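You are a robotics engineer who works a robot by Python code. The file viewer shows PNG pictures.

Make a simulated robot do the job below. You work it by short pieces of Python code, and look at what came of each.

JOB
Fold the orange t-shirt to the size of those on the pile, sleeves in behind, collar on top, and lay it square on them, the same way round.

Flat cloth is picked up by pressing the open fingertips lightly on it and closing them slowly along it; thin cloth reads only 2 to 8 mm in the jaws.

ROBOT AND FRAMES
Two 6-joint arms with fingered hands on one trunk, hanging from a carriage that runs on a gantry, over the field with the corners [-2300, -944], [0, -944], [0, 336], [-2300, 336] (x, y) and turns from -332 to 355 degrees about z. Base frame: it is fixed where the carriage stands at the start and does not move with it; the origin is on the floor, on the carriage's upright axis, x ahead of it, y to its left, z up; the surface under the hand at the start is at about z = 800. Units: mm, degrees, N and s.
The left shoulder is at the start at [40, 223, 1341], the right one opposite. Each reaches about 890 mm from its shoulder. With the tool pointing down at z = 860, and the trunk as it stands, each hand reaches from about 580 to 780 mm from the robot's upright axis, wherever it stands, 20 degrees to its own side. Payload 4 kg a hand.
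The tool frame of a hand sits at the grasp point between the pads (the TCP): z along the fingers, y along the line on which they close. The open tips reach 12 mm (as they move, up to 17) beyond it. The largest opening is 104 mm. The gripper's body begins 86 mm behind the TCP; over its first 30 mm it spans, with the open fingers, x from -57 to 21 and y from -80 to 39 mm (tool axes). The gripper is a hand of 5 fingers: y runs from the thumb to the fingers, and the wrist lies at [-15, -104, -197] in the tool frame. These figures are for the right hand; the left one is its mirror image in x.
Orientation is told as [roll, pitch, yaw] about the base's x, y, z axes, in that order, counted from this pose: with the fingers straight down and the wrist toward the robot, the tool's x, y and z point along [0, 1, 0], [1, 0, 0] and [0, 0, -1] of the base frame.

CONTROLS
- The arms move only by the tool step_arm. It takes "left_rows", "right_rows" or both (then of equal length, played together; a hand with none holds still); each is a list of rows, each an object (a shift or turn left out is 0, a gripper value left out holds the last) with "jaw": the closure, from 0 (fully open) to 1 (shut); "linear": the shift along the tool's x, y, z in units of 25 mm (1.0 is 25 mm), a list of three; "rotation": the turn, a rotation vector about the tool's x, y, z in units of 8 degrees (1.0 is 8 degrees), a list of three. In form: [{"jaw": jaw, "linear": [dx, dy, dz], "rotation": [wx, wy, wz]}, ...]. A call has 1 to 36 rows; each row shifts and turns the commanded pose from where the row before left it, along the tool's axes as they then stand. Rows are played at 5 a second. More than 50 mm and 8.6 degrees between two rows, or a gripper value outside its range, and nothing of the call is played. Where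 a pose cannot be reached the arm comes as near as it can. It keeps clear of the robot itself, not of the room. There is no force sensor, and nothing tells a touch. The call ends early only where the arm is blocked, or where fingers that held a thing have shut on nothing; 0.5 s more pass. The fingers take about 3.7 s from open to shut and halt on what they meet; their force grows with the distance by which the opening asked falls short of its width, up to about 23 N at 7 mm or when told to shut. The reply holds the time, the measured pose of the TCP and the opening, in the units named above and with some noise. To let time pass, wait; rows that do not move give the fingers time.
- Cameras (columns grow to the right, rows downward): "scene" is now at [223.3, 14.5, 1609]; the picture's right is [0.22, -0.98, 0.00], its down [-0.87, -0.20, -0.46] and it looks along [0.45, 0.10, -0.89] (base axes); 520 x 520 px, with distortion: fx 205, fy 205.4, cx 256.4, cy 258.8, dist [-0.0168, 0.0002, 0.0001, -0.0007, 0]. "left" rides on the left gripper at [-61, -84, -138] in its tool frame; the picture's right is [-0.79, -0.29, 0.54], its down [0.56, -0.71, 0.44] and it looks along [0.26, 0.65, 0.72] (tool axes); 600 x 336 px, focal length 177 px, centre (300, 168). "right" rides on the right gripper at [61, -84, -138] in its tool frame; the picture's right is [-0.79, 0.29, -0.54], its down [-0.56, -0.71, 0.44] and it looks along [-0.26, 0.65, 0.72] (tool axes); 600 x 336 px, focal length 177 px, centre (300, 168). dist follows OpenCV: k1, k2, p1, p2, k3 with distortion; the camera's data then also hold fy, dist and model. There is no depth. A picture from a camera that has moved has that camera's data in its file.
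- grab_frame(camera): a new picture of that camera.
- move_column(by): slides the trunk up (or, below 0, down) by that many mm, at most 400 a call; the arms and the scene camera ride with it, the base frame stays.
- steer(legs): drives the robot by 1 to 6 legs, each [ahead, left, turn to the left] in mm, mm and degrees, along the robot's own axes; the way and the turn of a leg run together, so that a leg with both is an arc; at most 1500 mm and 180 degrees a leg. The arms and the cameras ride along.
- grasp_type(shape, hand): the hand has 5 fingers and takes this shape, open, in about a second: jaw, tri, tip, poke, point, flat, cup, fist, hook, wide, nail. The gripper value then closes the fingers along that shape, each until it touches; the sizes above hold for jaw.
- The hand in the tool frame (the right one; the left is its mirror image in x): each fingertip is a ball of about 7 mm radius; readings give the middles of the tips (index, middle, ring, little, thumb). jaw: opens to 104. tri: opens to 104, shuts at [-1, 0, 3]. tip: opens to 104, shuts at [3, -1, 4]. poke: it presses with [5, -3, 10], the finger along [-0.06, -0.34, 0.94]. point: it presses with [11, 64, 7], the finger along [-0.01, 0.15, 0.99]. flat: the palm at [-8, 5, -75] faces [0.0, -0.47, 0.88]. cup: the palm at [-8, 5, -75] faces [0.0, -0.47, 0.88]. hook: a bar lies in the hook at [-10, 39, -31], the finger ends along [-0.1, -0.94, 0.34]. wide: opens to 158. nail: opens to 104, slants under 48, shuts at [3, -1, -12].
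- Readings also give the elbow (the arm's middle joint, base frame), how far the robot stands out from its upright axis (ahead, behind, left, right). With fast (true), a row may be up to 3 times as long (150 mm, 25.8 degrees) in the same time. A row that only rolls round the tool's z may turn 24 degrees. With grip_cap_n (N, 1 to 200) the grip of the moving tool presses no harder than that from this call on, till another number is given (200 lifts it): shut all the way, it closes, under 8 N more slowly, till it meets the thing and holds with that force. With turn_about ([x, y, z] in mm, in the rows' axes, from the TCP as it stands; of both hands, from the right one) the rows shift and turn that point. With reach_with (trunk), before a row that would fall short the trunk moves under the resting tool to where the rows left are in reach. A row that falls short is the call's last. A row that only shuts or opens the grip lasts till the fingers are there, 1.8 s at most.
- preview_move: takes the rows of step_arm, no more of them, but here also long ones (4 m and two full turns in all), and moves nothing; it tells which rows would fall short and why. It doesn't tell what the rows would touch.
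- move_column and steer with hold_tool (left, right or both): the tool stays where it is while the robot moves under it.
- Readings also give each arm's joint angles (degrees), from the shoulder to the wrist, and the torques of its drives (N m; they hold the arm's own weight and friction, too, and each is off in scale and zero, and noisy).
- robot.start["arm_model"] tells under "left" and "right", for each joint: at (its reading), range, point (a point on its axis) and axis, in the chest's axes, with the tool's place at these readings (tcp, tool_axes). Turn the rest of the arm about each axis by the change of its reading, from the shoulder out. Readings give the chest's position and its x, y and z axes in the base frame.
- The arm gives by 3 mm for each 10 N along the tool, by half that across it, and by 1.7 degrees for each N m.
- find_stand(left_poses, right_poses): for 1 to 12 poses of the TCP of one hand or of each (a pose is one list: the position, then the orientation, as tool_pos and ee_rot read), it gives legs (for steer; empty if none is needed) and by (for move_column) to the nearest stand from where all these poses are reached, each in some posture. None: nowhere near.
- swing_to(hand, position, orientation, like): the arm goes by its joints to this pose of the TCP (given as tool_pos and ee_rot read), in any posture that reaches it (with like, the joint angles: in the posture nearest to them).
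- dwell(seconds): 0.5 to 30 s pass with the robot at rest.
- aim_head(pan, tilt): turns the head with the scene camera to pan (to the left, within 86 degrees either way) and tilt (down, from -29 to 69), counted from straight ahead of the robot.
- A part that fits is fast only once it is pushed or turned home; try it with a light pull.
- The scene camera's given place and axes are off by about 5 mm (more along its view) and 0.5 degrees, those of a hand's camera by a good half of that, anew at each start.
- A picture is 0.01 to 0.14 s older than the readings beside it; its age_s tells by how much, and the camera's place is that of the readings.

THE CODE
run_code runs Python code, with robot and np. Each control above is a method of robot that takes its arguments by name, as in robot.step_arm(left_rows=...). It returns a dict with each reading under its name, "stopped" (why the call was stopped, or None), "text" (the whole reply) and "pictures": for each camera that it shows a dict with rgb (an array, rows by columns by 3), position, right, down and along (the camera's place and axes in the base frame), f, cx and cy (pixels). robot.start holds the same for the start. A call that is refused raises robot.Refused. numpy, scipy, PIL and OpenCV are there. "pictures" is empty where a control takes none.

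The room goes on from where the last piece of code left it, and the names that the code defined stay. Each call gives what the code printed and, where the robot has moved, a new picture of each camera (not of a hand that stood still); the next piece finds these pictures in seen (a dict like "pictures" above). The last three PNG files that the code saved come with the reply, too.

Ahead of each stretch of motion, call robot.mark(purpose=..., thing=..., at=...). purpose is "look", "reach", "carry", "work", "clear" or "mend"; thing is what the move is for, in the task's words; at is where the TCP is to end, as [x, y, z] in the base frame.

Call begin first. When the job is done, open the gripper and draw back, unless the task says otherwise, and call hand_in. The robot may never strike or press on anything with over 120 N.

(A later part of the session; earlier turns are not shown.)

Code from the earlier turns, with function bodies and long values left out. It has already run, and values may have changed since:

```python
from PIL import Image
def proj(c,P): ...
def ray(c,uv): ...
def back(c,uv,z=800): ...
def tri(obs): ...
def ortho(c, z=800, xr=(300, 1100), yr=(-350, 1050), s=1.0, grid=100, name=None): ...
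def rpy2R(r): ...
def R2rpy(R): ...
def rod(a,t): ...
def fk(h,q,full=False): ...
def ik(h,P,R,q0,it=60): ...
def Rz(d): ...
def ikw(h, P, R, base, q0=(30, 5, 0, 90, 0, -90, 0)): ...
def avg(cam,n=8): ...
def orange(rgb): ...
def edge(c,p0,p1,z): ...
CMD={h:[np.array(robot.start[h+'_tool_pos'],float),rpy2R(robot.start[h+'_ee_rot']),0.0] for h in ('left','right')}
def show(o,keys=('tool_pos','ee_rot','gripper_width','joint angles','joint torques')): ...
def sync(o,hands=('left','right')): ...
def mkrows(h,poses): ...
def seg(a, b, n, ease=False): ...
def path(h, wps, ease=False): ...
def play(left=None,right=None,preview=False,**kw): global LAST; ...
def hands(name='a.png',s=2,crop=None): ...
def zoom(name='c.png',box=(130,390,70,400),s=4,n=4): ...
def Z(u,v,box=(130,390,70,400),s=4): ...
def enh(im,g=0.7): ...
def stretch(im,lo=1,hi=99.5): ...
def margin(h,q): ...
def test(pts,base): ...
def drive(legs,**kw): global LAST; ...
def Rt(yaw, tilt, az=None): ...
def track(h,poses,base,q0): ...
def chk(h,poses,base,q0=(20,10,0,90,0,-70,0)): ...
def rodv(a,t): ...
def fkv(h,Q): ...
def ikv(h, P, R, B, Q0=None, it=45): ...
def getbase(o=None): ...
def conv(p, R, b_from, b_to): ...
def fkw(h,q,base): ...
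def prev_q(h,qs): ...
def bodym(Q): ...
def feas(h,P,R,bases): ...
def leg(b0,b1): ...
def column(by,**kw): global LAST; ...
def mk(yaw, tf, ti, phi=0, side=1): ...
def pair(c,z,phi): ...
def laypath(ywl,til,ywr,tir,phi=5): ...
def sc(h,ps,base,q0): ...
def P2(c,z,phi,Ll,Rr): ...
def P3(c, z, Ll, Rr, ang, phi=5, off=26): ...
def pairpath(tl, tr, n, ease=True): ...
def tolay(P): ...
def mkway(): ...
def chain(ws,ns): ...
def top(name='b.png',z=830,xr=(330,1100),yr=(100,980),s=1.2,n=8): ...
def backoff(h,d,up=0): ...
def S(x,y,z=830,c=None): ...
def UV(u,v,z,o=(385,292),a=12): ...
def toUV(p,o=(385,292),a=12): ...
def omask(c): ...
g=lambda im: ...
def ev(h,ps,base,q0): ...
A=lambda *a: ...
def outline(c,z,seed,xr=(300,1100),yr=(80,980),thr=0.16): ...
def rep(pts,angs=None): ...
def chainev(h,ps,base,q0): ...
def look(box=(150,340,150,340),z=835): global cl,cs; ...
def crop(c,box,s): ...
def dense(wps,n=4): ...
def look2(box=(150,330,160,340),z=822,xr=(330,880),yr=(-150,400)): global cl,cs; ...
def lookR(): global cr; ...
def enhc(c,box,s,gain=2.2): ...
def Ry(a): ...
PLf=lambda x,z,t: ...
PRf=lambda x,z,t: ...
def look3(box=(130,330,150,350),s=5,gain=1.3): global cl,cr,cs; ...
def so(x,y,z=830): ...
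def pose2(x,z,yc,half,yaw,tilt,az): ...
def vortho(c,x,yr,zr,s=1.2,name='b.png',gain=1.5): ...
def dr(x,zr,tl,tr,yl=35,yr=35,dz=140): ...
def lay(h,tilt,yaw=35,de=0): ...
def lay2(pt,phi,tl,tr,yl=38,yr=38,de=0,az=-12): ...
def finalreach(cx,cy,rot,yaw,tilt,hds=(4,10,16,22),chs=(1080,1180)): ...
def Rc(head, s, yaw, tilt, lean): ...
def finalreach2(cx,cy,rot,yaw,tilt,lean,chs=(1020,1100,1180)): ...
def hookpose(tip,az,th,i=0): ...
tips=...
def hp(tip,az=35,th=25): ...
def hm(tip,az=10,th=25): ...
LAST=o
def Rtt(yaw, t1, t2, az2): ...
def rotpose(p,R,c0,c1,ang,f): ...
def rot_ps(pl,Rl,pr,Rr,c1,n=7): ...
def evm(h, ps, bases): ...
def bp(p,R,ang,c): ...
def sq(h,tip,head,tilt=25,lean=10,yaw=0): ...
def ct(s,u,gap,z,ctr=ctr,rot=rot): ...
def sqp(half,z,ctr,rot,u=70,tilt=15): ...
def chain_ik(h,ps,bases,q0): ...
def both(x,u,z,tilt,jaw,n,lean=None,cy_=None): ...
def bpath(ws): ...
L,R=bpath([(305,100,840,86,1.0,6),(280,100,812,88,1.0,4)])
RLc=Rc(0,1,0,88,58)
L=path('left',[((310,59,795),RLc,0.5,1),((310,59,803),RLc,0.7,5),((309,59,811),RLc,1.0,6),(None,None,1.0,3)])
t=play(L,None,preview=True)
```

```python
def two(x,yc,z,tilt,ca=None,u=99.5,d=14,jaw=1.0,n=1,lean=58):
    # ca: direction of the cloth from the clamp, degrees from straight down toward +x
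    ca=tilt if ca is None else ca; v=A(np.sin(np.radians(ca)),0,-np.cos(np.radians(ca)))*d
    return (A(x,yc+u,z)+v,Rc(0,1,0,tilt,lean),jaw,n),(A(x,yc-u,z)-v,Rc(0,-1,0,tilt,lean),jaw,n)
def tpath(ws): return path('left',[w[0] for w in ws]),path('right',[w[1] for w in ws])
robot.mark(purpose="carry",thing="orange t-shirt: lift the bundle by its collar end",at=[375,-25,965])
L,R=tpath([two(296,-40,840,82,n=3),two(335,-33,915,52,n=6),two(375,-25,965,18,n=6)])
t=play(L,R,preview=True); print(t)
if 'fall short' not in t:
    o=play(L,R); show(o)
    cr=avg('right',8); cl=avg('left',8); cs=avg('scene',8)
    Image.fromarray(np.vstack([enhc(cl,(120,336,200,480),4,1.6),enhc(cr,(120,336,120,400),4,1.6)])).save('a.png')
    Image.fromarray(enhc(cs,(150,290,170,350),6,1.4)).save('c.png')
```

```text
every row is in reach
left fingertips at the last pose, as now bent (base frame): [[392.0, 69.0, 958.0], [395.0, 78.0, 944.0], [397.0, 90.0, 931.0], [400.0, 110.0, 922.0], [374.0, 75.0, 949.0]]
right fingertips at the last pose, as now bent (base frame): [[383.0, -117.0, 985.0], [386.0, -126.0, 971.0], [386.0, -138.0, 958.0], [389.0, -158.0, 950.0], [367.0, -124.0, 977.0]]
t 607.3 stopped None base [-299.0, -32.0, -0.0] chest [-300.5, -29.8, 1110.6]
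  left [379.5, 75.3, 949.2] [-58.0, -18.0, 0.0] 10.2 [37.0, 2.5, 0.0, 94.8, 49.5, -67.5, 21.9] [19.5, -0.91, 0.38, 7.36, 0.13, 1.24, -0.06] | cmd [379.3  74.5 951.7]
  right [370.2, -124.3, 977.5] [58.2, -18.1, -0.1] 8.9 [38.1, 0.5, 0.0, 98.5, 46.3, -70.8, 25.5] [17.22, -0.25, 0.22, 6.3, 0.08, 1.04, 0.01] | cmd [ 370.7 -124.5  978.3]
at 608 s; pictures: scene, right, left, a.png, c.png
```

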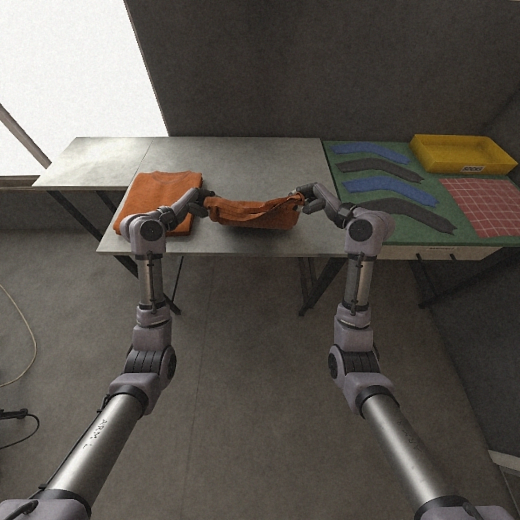

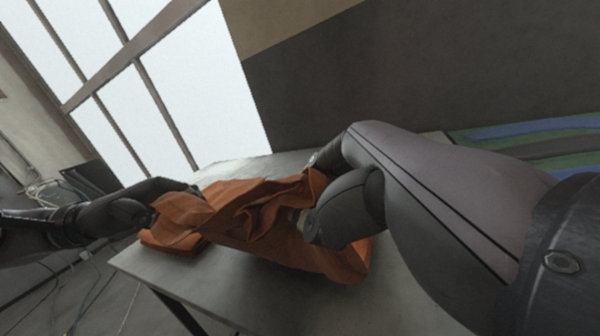

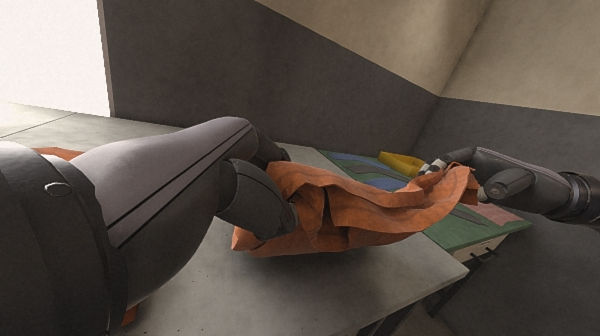

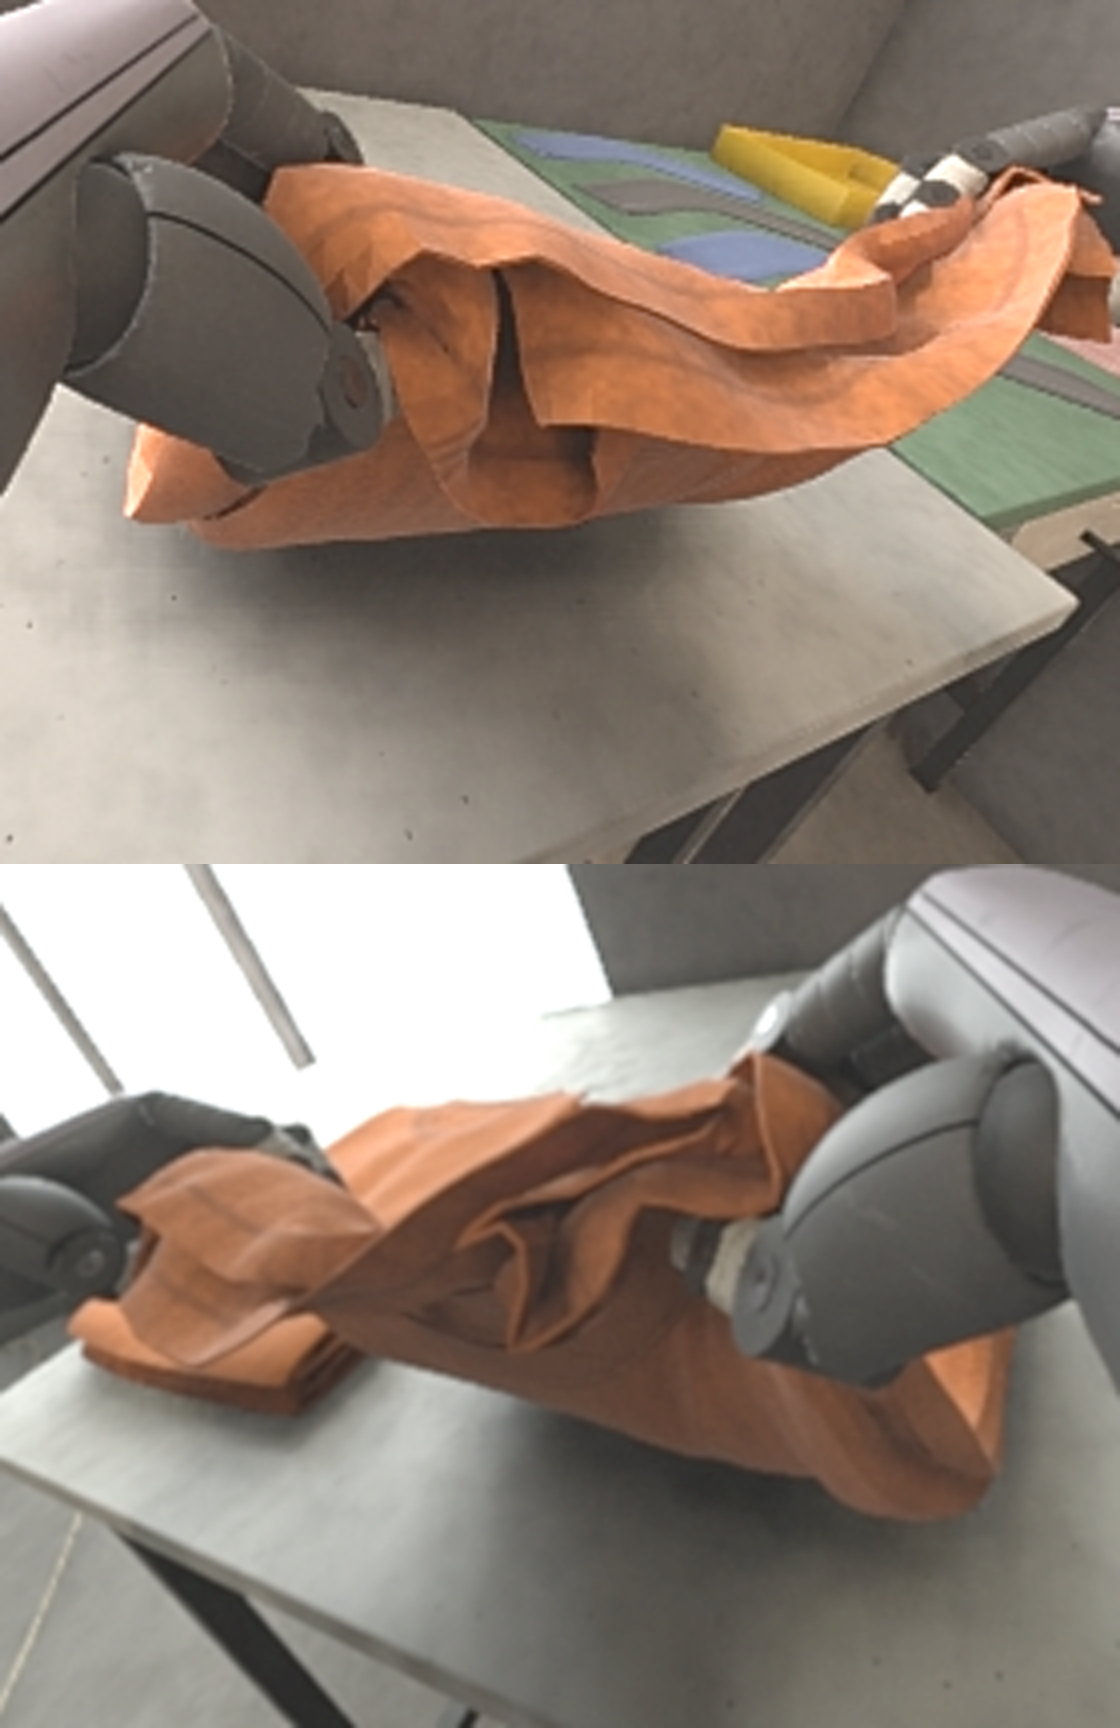

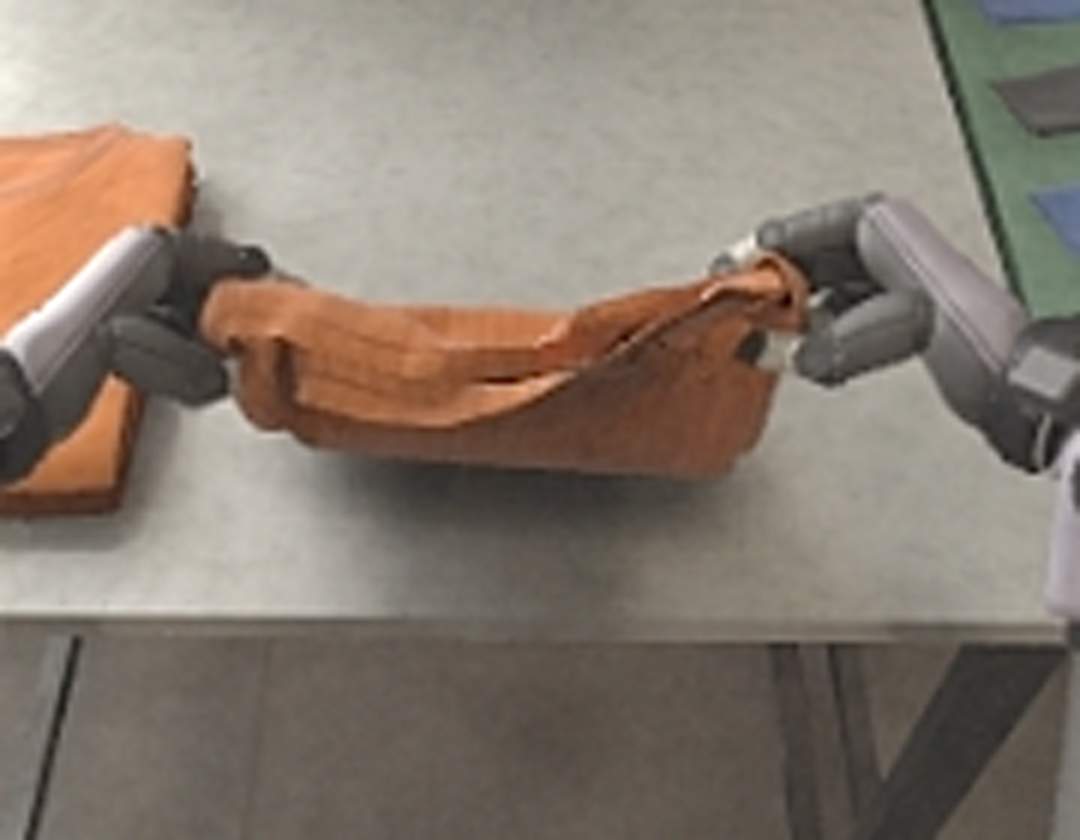

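```python
robot.mark(purpose="carry",thing="orange t-shirt: raise the bundle clear",at=[385,-22,1135])
o=column(165); show(o)
z0=(CMD['left'][0][2]+CMD['right'][0][2])/2
L,R=tpath([two(385,-22,z0,-5,ca=0,n=5)])
t=play(L,R,preview=True); print(t)
if 'fall short' not in t:
    o=play(L,R); show(o)
cr=avg('right',8); cl=avg('left',8); cs=avg('scene',8)
Image.fromarray(np.vstack([enhc(cl,(0,336,0,600),2,1.4),enhc(cr,(0,336,0,600),2,1.4)])).save('a.png')
Image.fromarray(enhc(cs,(150,330,150,370),5,1.4)).save('c.png')
cz=getbase()[3]
for seq in ([(685,1128,-5),(700,1090,-5),(740,1050,0),(770,1015,0),(790,995,5)],[(520,1015,-10),(560,980,-20),(610,930,-35),(660,890,-45),(675,885,-50)]):
    for h,i in (('left',0),('right',1)):
        ps=[two(x,8,z,t,ca=0)[i][:2] for x,z,t in seq]
        m,Q,E=chain_ik(h,ps,[(0,0,0,cz)]*len(ps),LAST[h+'_joint angles']); print(h,np.round(m),np.round(Q[:,3]))
```

```text
t 610.1 stopped None base [-299.0, -32.0, -0.0] chest [-300.5, -29.9, 1274.8]
  left [379.3, 74.8, 1113.4] [-58.1, -18.0, 0.0] 10.2 [37.0, 2.4, 0.0, 94.8, 49.4, -67.6, 22.0] [19.32, -0.34, 0.82, 8.05, 0.12, 1.22, -0.04] | cmd [ 379.3   74.8 1113.4]
  right [370.3, -123.8, 1141.4] [58.2, -18.1, -0.1] 8.9 [38.2, 0.4, 0.0, 98.5, 46.2, -70.8, 25.5] [18.02, 0.22, 0.3, 6.64, 0.05, 0.97, 0.07] | cmd [ 370.3 -123.8 1141.4]
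every row is in reach
left fingertips at the last pose, as now bent (base frame): [[398.0, 72.0, 1117.0], [397.0, 81.0, 1103.0], [393.0, 92.0, 1090.0], [392.0, 112.0, 1082.0], [378.0, 78.0, 1113.0]]
right fingertips at the last pose, as now bent (base frame): [[397.0, -115.0, 1145.0], [397.0, -124.0, 1131.0], [391.0, -135.0, 1119.0], [390.0, -156.0, 1110.0], [381.0, -122.0, 1142.0]]
t 611.6 stopped None base [-298.9, -32.0, -0.0] chest [-300.4, -30.0, 1274.8]
  left [384.9, 77.5, 1114.0] [-58.0, 5.2, 0.1] 9.9 [46.8, 2.0, 0.0, 85.4, 44.7, -84.5, 38.8] [20.63, -1.11, 0.69, 7.76, 0.09, 1.14, -0.14] | cmd [ 385.    77.5 1113.4]
  right [385.4, -122.1, 1142.5] [58.0, 5.1, 0.1] 7.9 [49.5, -0.3, 0.0, 85.8, 42.5, -86.8, 40.9] [19.6, -0.09, 0.1, 6.64, 0.0, 0.95, -0.01] | cmd [ 385.  -121.5 1141.4]
left [23. 22. 23. 25. -8.] [85. 79. 63. 41. 12.]
right [21. 21. 22. 23. 24.] [86. 80. 66. 47. 27.]
left [ 15.  15.  19.  -1. -28.] [118. 103.  75.  27.  27.]
right [ 11.  12.  17.  23. -17.] [121. 105.  79.  37.   7.]
at 612 s; pictures: scene, right, left, a.png, c.png
```

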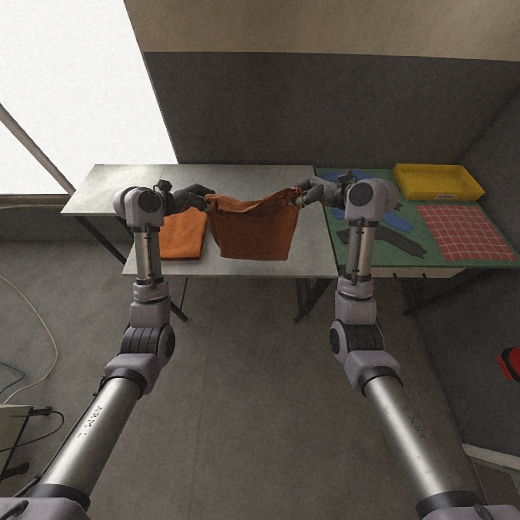

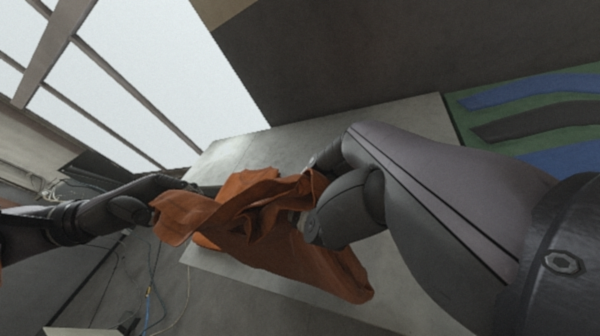

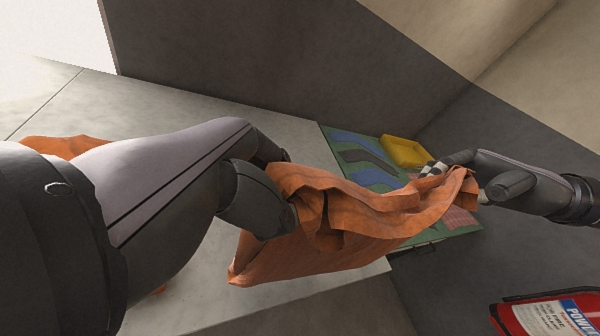

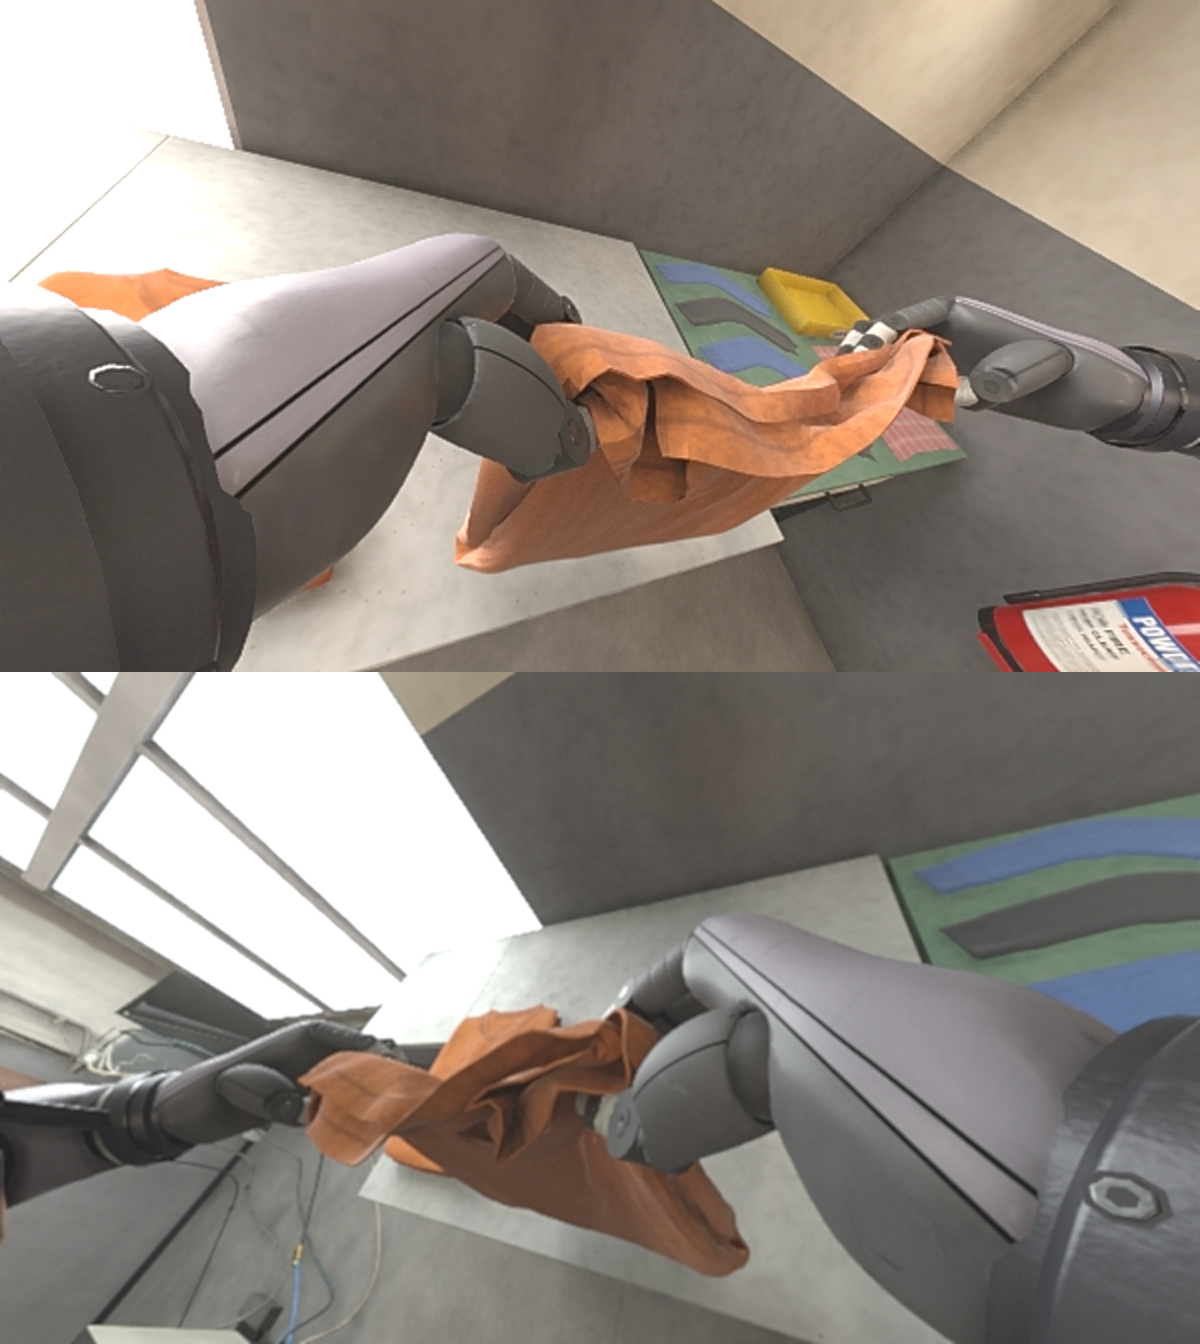

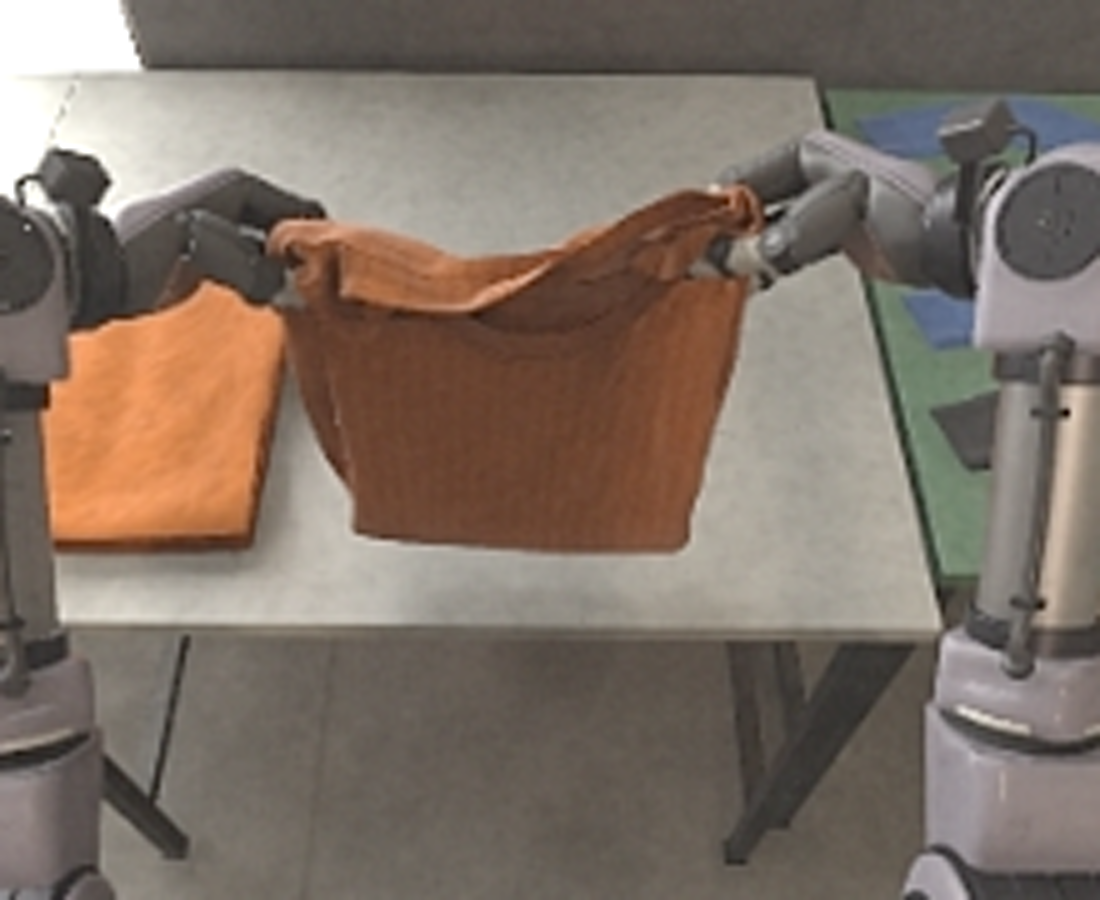

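```python
print(tri([(cs,(221,256.4)),(cl,(236,284))]))
print(tri([(cs,(287.6,259.6)),(cr,(366,299))]))
for uv in ((221,256.4),(254,259.5),(287.6,259.6),(208,212),(211,232),(299,208),(293.5,235),(215,220)):
    o_,d_=ray(cs,uv); print(uv,np.round(o_+d_*(385-o_[0])/d_[0]))
```

```text
(array([365. , 104.6, 877.1]), [array([ 0.9, -0.7]), array([-2.3,  2.5])])
(array([ 347.6, -147.4,  879.6]), [array([-0.7, -0.4]), array([1.6, 1.6])])
(221, 256.4) [385. 115. 841.]
(254, 259.5) [385. -20. 817.]
(287.6, 259.6) [ 385. -161.  816.]
(208, 212) [ 385.  119. 1092.]
(211, 232) [385. 127. 997.]
(299, 208) [ 385. -158. 1109.]
(293.5, 235) [ 385. -161.  981.]
(215, 220) [ 385.  103. 1057.]
at 612 s; pictures: none, as the robot has not moved
```

```python
robot.mark(purpose="carry",thing="orange t-shirt: carry it over the pile's near edge",at=[415,338,1128])
b0=getbase(); o=drive([leg(b0,(-270,b0[1]+360,0,b0[3]))]); show(o)
cr=avg('right',3); cl=avg('left',3); cs=avg('scene',5)
Image.fromarray(np.vstack([enhc(cl,(0,336,0,600),2,1.4),enhc(cr,(0,336,0,600),2,1.4)])).save('a.png')
Image.fromarray(enhc(cs,(150,330,150,370),5,1.4)).save('c.png')
```

```text
t 614.7 stopped None base [-268.2, 332.8, 0.0] chest [-269.3, 330.6, 1274.8]
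  left [415.5, 440.4, 1114.6] [-57.9, 5.1, 0.3] 9.9 [46.8, 2.0, 0.0, 85.5, 44.7, -84.5, 38.8] [20.54, 0.11, 0.94, 7.34, 0.18, 1.22, -0.12] | cmd [ 415.5  440.4 1114.6]
  right [416.4, 240.4, 1142.2] [58.0, 5.0, 0.2] 6.6 [49.4, -0.3, 0.0, 86.0, 42.5, -86.7, 40.9] [19.5, -0.64, 0.32, 6.42, 0.02, 0.95, 0.02] | cmd [ 416.4  240.4 1142.2]
at 615 s; pictures: scene, right, left, a.png, c.png
```

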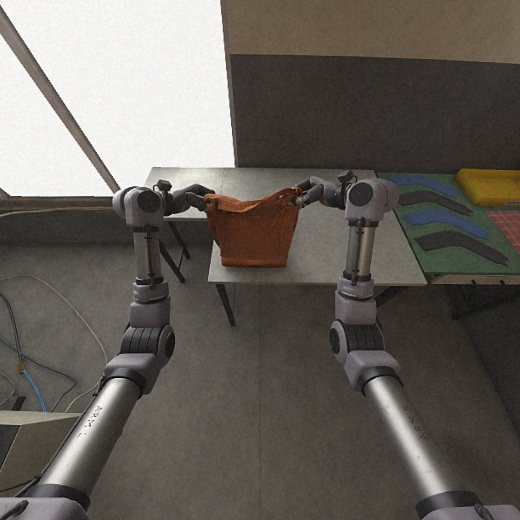

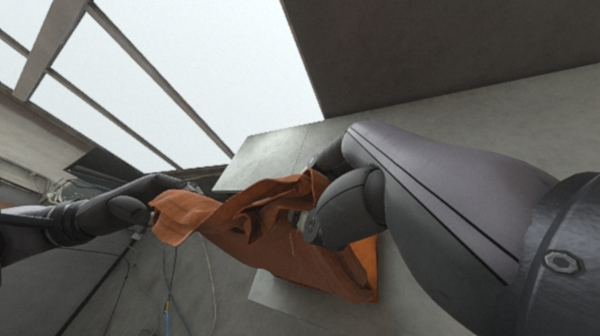

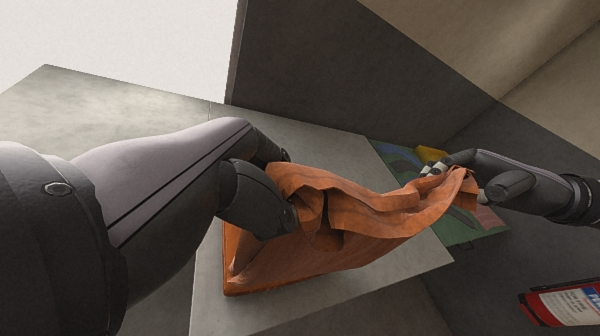

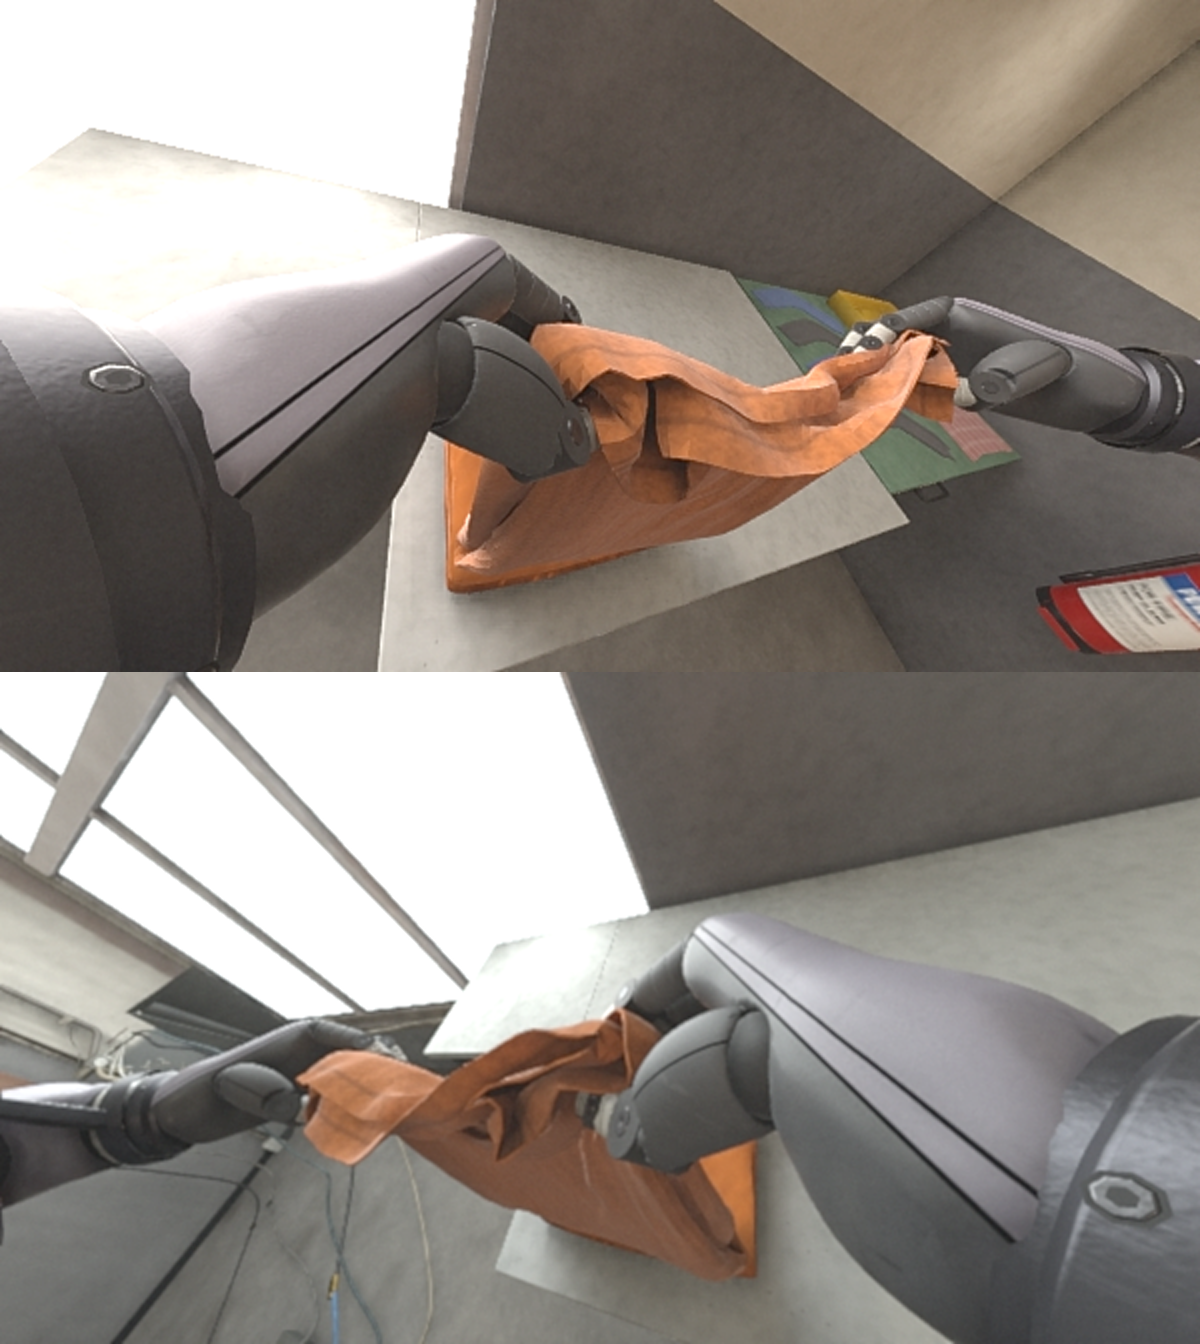

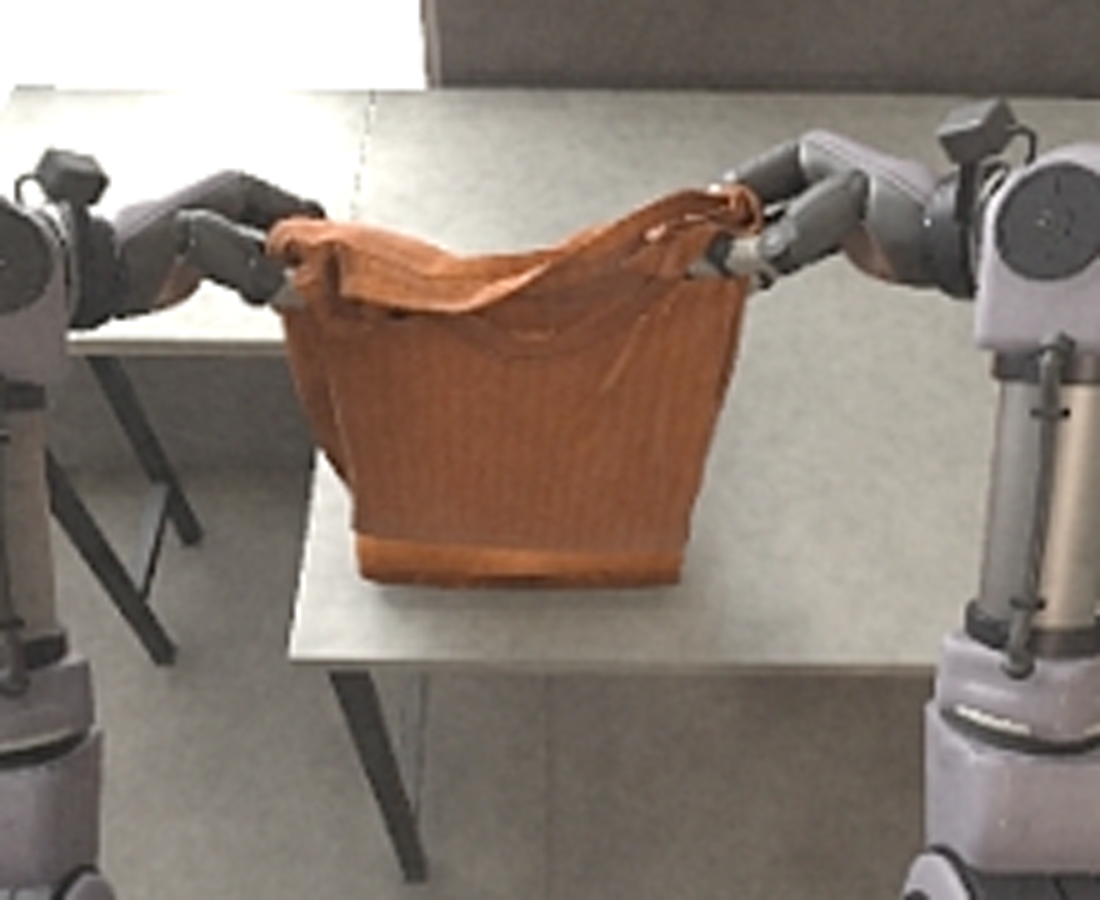

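```python
robot.mark(purpose="carry",thing="orange t-shirt: drape it on the pile, collar on top",at=[632,341,888])
L,R=tpath([two(416,341,1084,-5,ca=0,n=3),two(500,341,1003,-5,ca=-10,n=6)])
t=play(L,R,preview=True); print(t)
if 'fall short' not in t:
    o=play(L,R); show(o)
    cs1=o['pictures']['scene']
    b0=getbase(); o=drive([leg(b0,(-14,b0[1],0,b0[3]))],hold_tool='both'); show(o)
    cr=avg('right',2); cl=avg('left',2); cs=avg('scene',4)
    Image.fromarray(np.vstack([enhc(cl,(0,336,0,600),2,1.4),enhc(cr,(0,336,0,600),2,1.4)])).save('a.png')
    Image.fromarray(enhc(cs1,(150,330,150,370),5,1.4)).save('b.png')
    Image.fromarray(enhc(cs,(190,370,150,370),5,1.4)).save('c.png')
```

```text
every row is in reach
left fingertips at the last pose, as now bent (base frame): [[510.0, 434.0, 992.0], [509.0, 443.0, 978.0], [506.0, 454.0, 965.0], [504.0, 474.0, 956.0], [491.0, 440.0, 988.0]]
right fingertips at the last pose, as now bent (base frame): [[513.0, 248.0, 1019.0], [513.0, 239.0, 1005.0], [508.0, 228.0, 993.0], [506.0, 207.0, 984.0], [497.0, 241.0, 1015.0]]
t 617.2 stopped None base [-268.2, 333.1, 0.0] chest [-269.6, 330.7, 1274.8]
  left [496.9, 441.1, 988.6] [-58.1, 5.1, 0.0] 9.9 [61.8, 2.2, 0.0, 33.9, 54.0, -60.7, 9.3] [23.14, -1.1, 0.73, 8.75, 0.28, 0.76, -0.07] | cmd [497.6 440.5 989.2]
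  right [501.8, 241.7, 1016.3] [58.0, 5.1, -0.2] 6.6 [61.5, 0.2, 0.0, 39.2, 49.9, -62.2, 15.1] [21.98, -0.81, 0.13, 7.69, 0.11, 0.54, 0.03] | cmd [ 502.4  241.5 1016.8]
Traceback (most recent call last):
  File "code263", line 6, in <module>
    cs1=o['pictures']['scene']
        ~~~~~~~~~~~~~^^^^^^^^^
KeyError: 'scene'
at 617 s; pictures: scene, right, left
```

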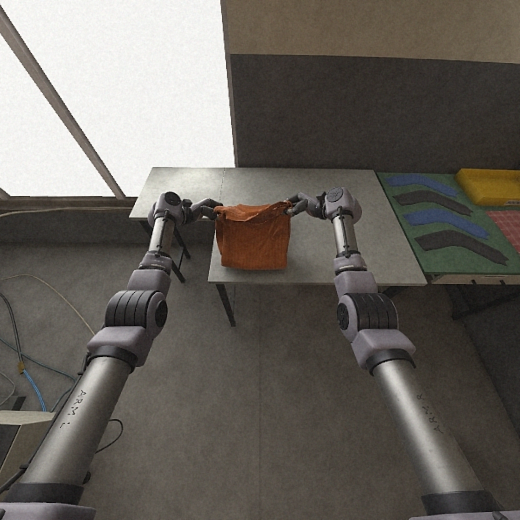

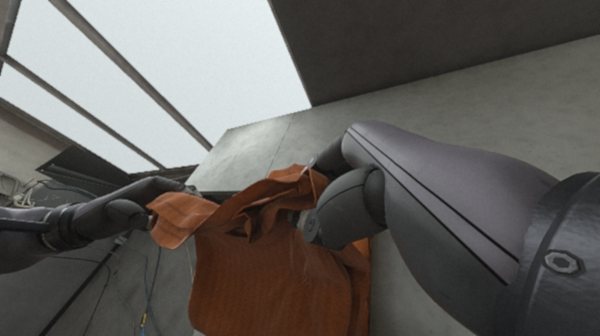

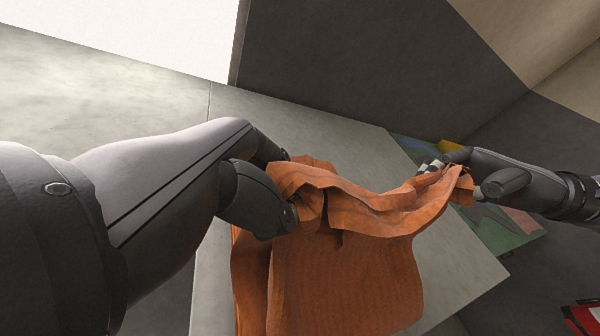

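```python
b0=getbase(); o=drive([leg(b0,(-14,b0[1],0,b0[3]))],hold_tool='both'); show(o)
cr=avg('right',2); cl=avg('left',2); cs=avg('scene',4)
Image.fromarray(np.vstack([enhc(cl,(0,336,0,600),2,1.4),enhc(cr,(0,336,0,600),2,1.4)])).save('a.png')
Image.fromarray(enhc(cs,(190,370,150,370),5,1.4)).save('c.png')
ortho(cs,845,(300,780),(130,560),2,50,'b.png');
```

```text
t 623.2 stopped None base [-16.5, 333.2, -0.3] chest [-12.4, 330.0, 1274.8]
  left [499.8, 436.6, 989.3] [-58.0, 5.1, -0.3] 9.9 [10.6, 4.3, 0.0, 120.1, 46.5, -81.8, 39.2] [12.55, 0.58, 0.78, 7.1, 0.22, 1.15, -0.12] | cmd [499.8 436.6 989.3]
  right [503.6, 237.5, 1016.4] [57.9, 5.0, -0.3] 6.3 [14.0, -1.2, 0.0, 121.5, 41.7, -87.2, 40.4] [11.89, -0.24, 0.26, 5.99, 0.16, 0.85, 0.02] | cmd [ 503.6  237.5 1016.4]
at 623 s; pictures: scene, right, left, a.png, c.png, b.png
```

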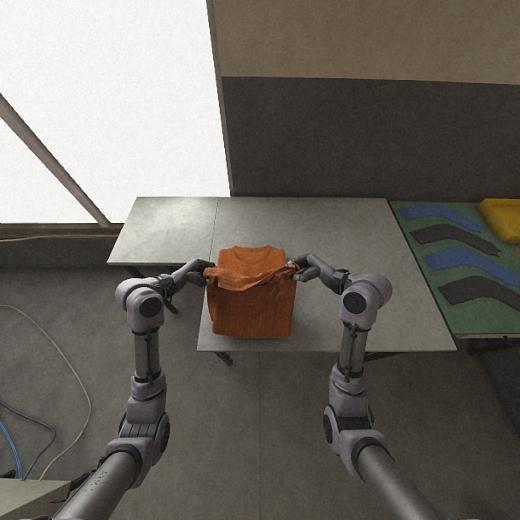

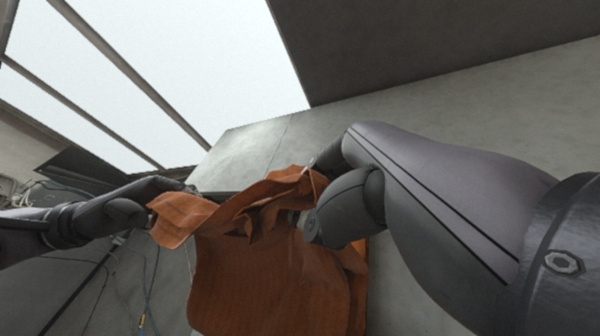

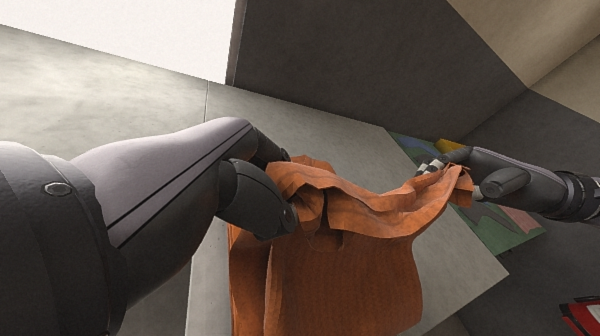

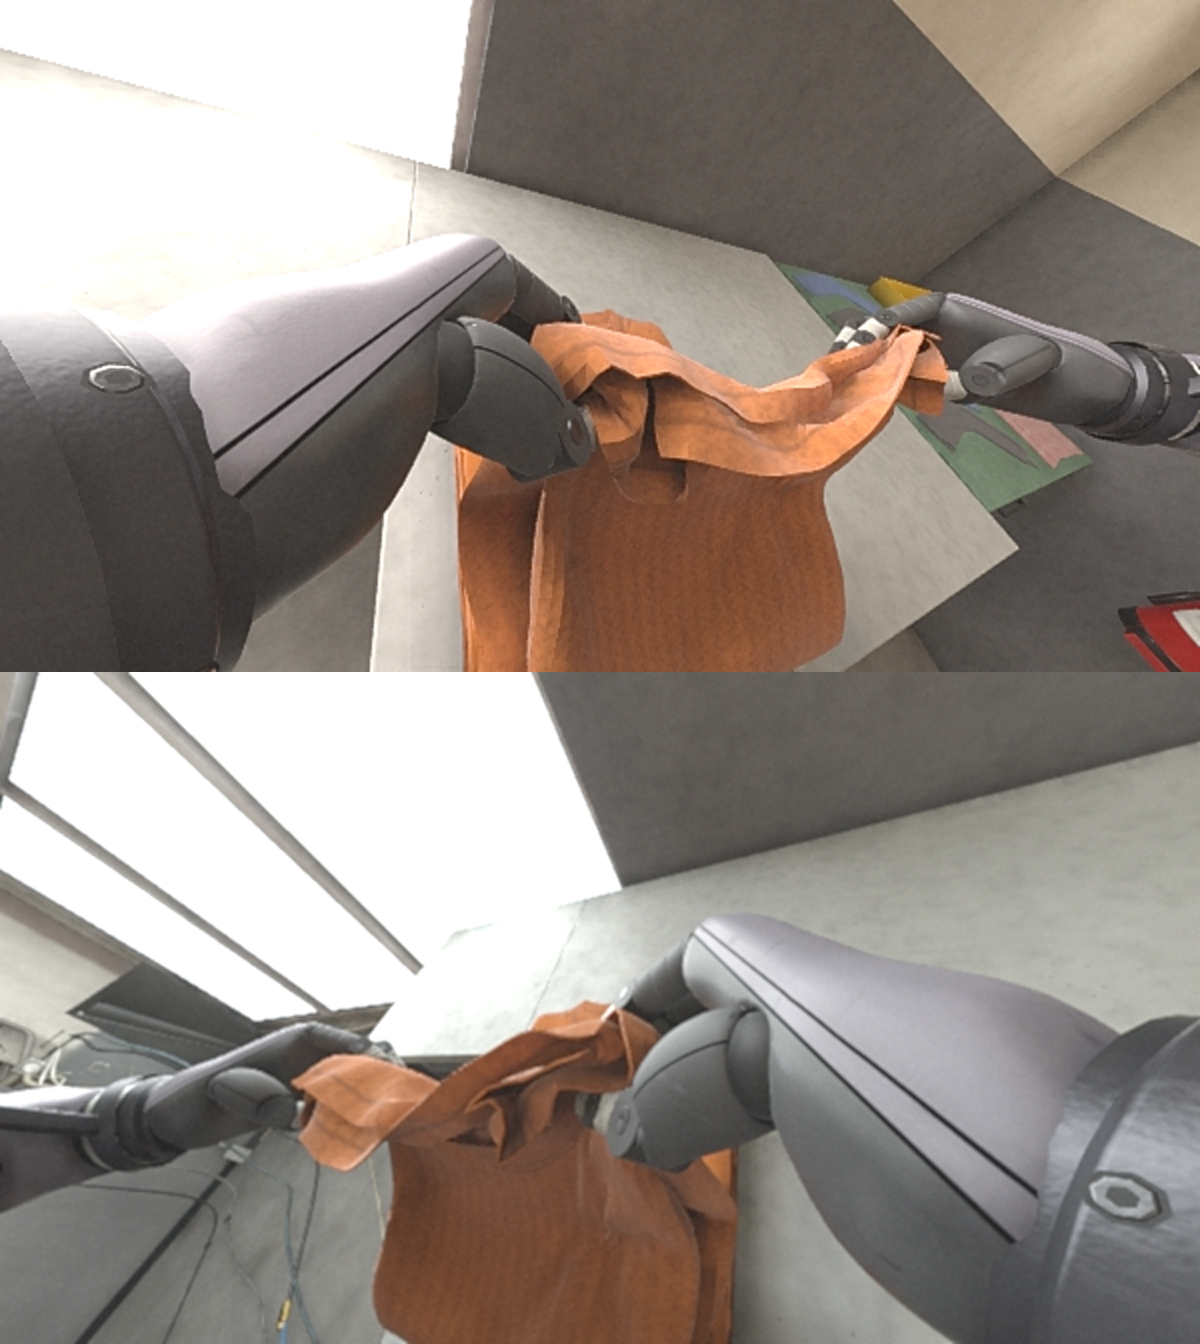

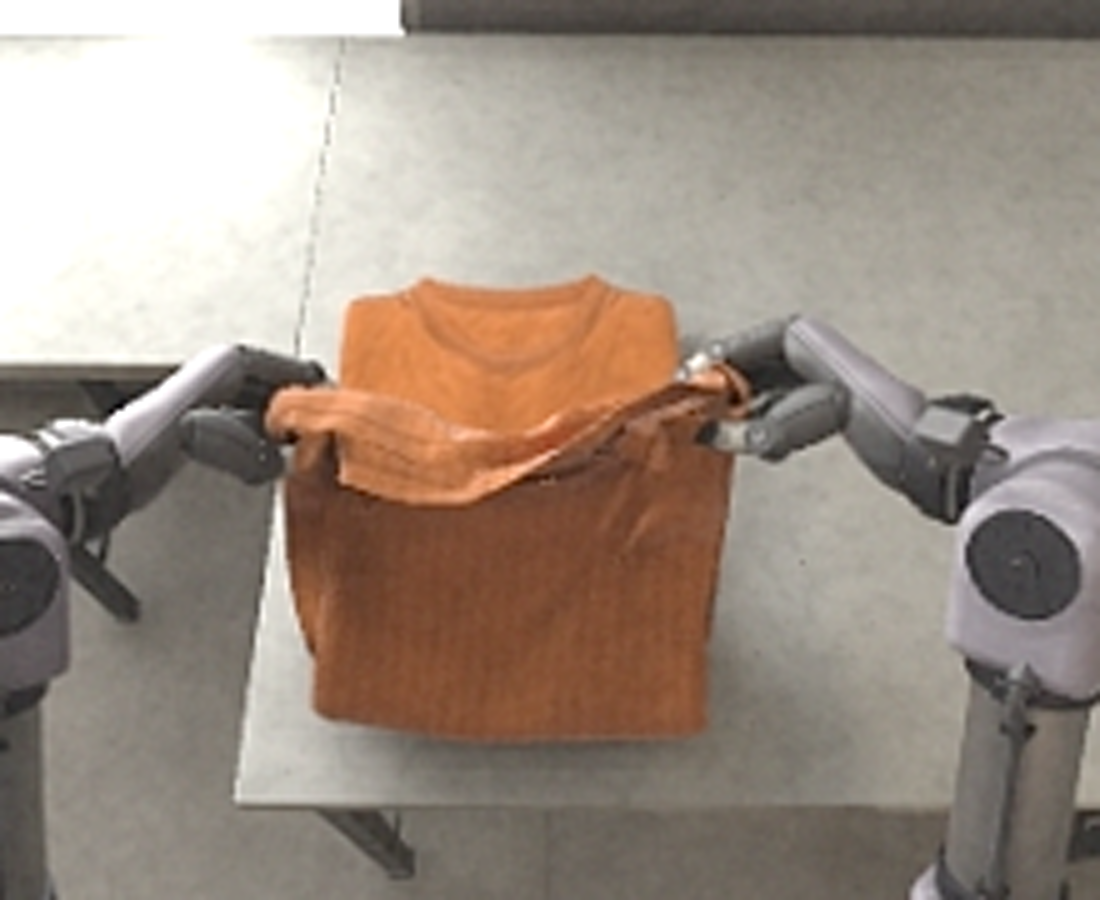

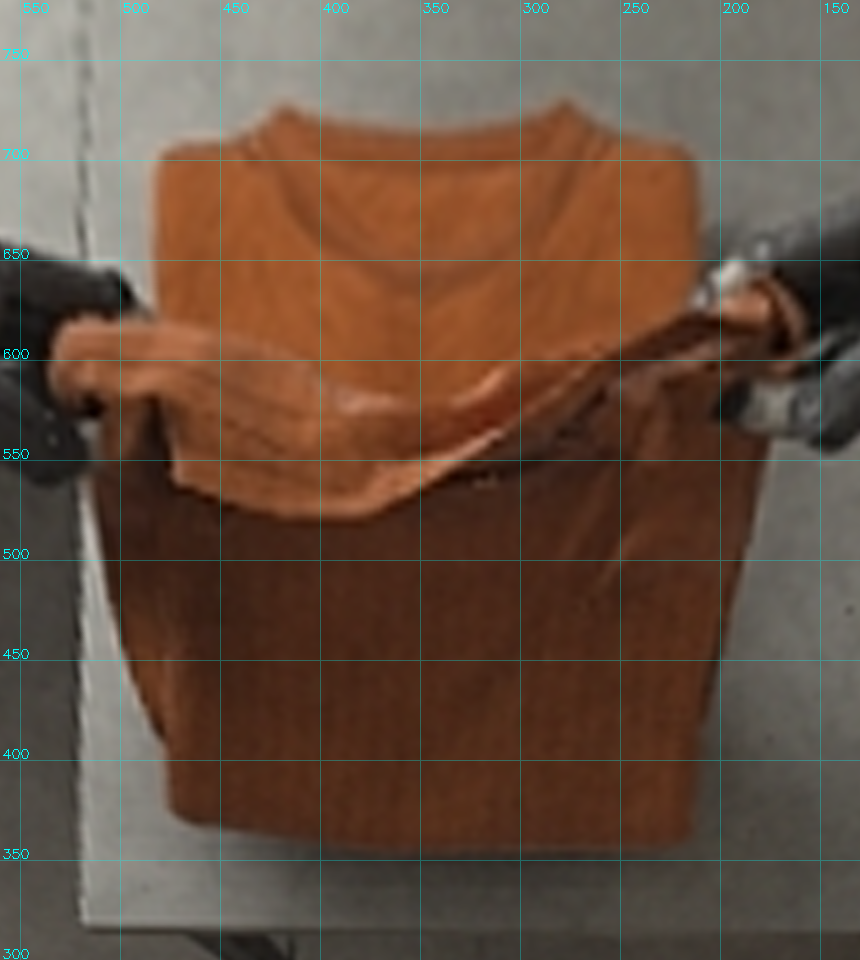

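```python
for tf in (-58,-52,-45):
    L,R=tpath([two(560,340,950,-22,ca=-30,n=4),two(610,340,908,-40,ca=-60,n=4),two(636,340,896,tf,ca=-78,n=4)])
    t=play(L,R,preview=True); print(tf,t)
    if 'fall short' not in t: break
if 'fall short' not in t:
    o=play(L,R); show(o)
    cr=avg('right',3); cl=avg('left',3); cs=avg('scene',6)
    Image.fromarray(np.vstack([enhc(cl,(0,336,0,600),2,1.4),enhc(cr,(0,336,0,600),2,1.4)])).save('a.png')
    Image.fromarray(enhc(cs,(220,360,170,340),6,1.4)).save('c.png')
    ortho(cs,845,(300,780),(130,560),2,50,'b.png');
```

```text
-58 right hand would fall short: row 11, 12 (row 11: the arm is stretched; short by 3.0 mm and 2.0 degrees; the last pose is in reach with the trunk moved by -100.0 mm; with reach_with the robot looks for a place from which the rows are in reach)
left fingertips at the last pose, as now bent (base frame): [[632.0, 433.0, 884.0], [620.0, 442.0, 876.0], [607.0, 453.0, 871.0], [600.0, 474.0, 867.0], [617.0, 439.0, 897.0]]
right fingertips at the last pose, as now bent (base frame): [[658.0, 247.0, 891.0], [647.0, 239.0, 883.0], [634.0, 228.0, 881.0], [626.0, 207.0, 878.0], [645.0, 240.0, 902.0]]
-52 right hand would fall short: row 12 (row 12: the arm is stretched; short by 6.0 mm and 2.0 degrees; the last pose is in reach with the trunk moved by -50.0 mm; with reach_with the robot looks for a place from which the rows are in reach)
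left fingertips at the last pose, as now bent (base frame): [[633.0, 433.0, 885.0], [622.0, 442.0, 876.0], [610.0, 453.0, 870.0], [603.0, 473.0, 865.0], [617.0, 439.0, 897.0]]
right fingertips at the last pose, as now bent (base frame): [[658.0, 247.0, 892.0], [648.0, 239.0, 883.0], [636.0, 228.0, 879.0], [629.0, 207.0, 875.0], [645.0, 240.0, 901.0]]
-45 every row is in reach
left fingertips at the last pose, as now bent (base frame): [[634.0, 433.0, 887.0], [624.0, 442.0, 876.0], [613.0, 453.0, 868.0], [606.0, 473.0, 863.0], [616.0, 439.0, 896.0]]
right fingertips at the last pose, as now bent (base frame): [[659.0, 247.0, 893.0], [650.0, 239.0, 883.0], [638.0, 228.0, 878.0], [632.0, 207.0, 873.0], [644.0, 240.0, 901.0]]
t 626.3 stopped None base [-16.6, 333.2, -0.3] chest [-13.1, 330.1, 1274.8]
  left [621.2, 439.4, 892.3] [-58.1, 44.8, -0.2] 9.6 [46.0, 2.0, 0.0, 52.4, 44.3, -89.4, 42.1] [20.46, -0.56, 0.82, 8.19, 0.1, 0.41, -0.05] | cmd [622.3 439.5 893.1]
  right [649.2, 240.5, 898.7] [57.9, 45.0, 0.0] 5.9 [57.8, -0.7, 0.0, 31.1, 42.7, -81.8, 36.6] [20.94, -0.97, 0.19, 6.88, 0.03, 0.04, 0.03] | cmd [649.7 240.5 898.9]
at 626 s; pictures: scene, right, left, a.png, c.png, b.png
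```

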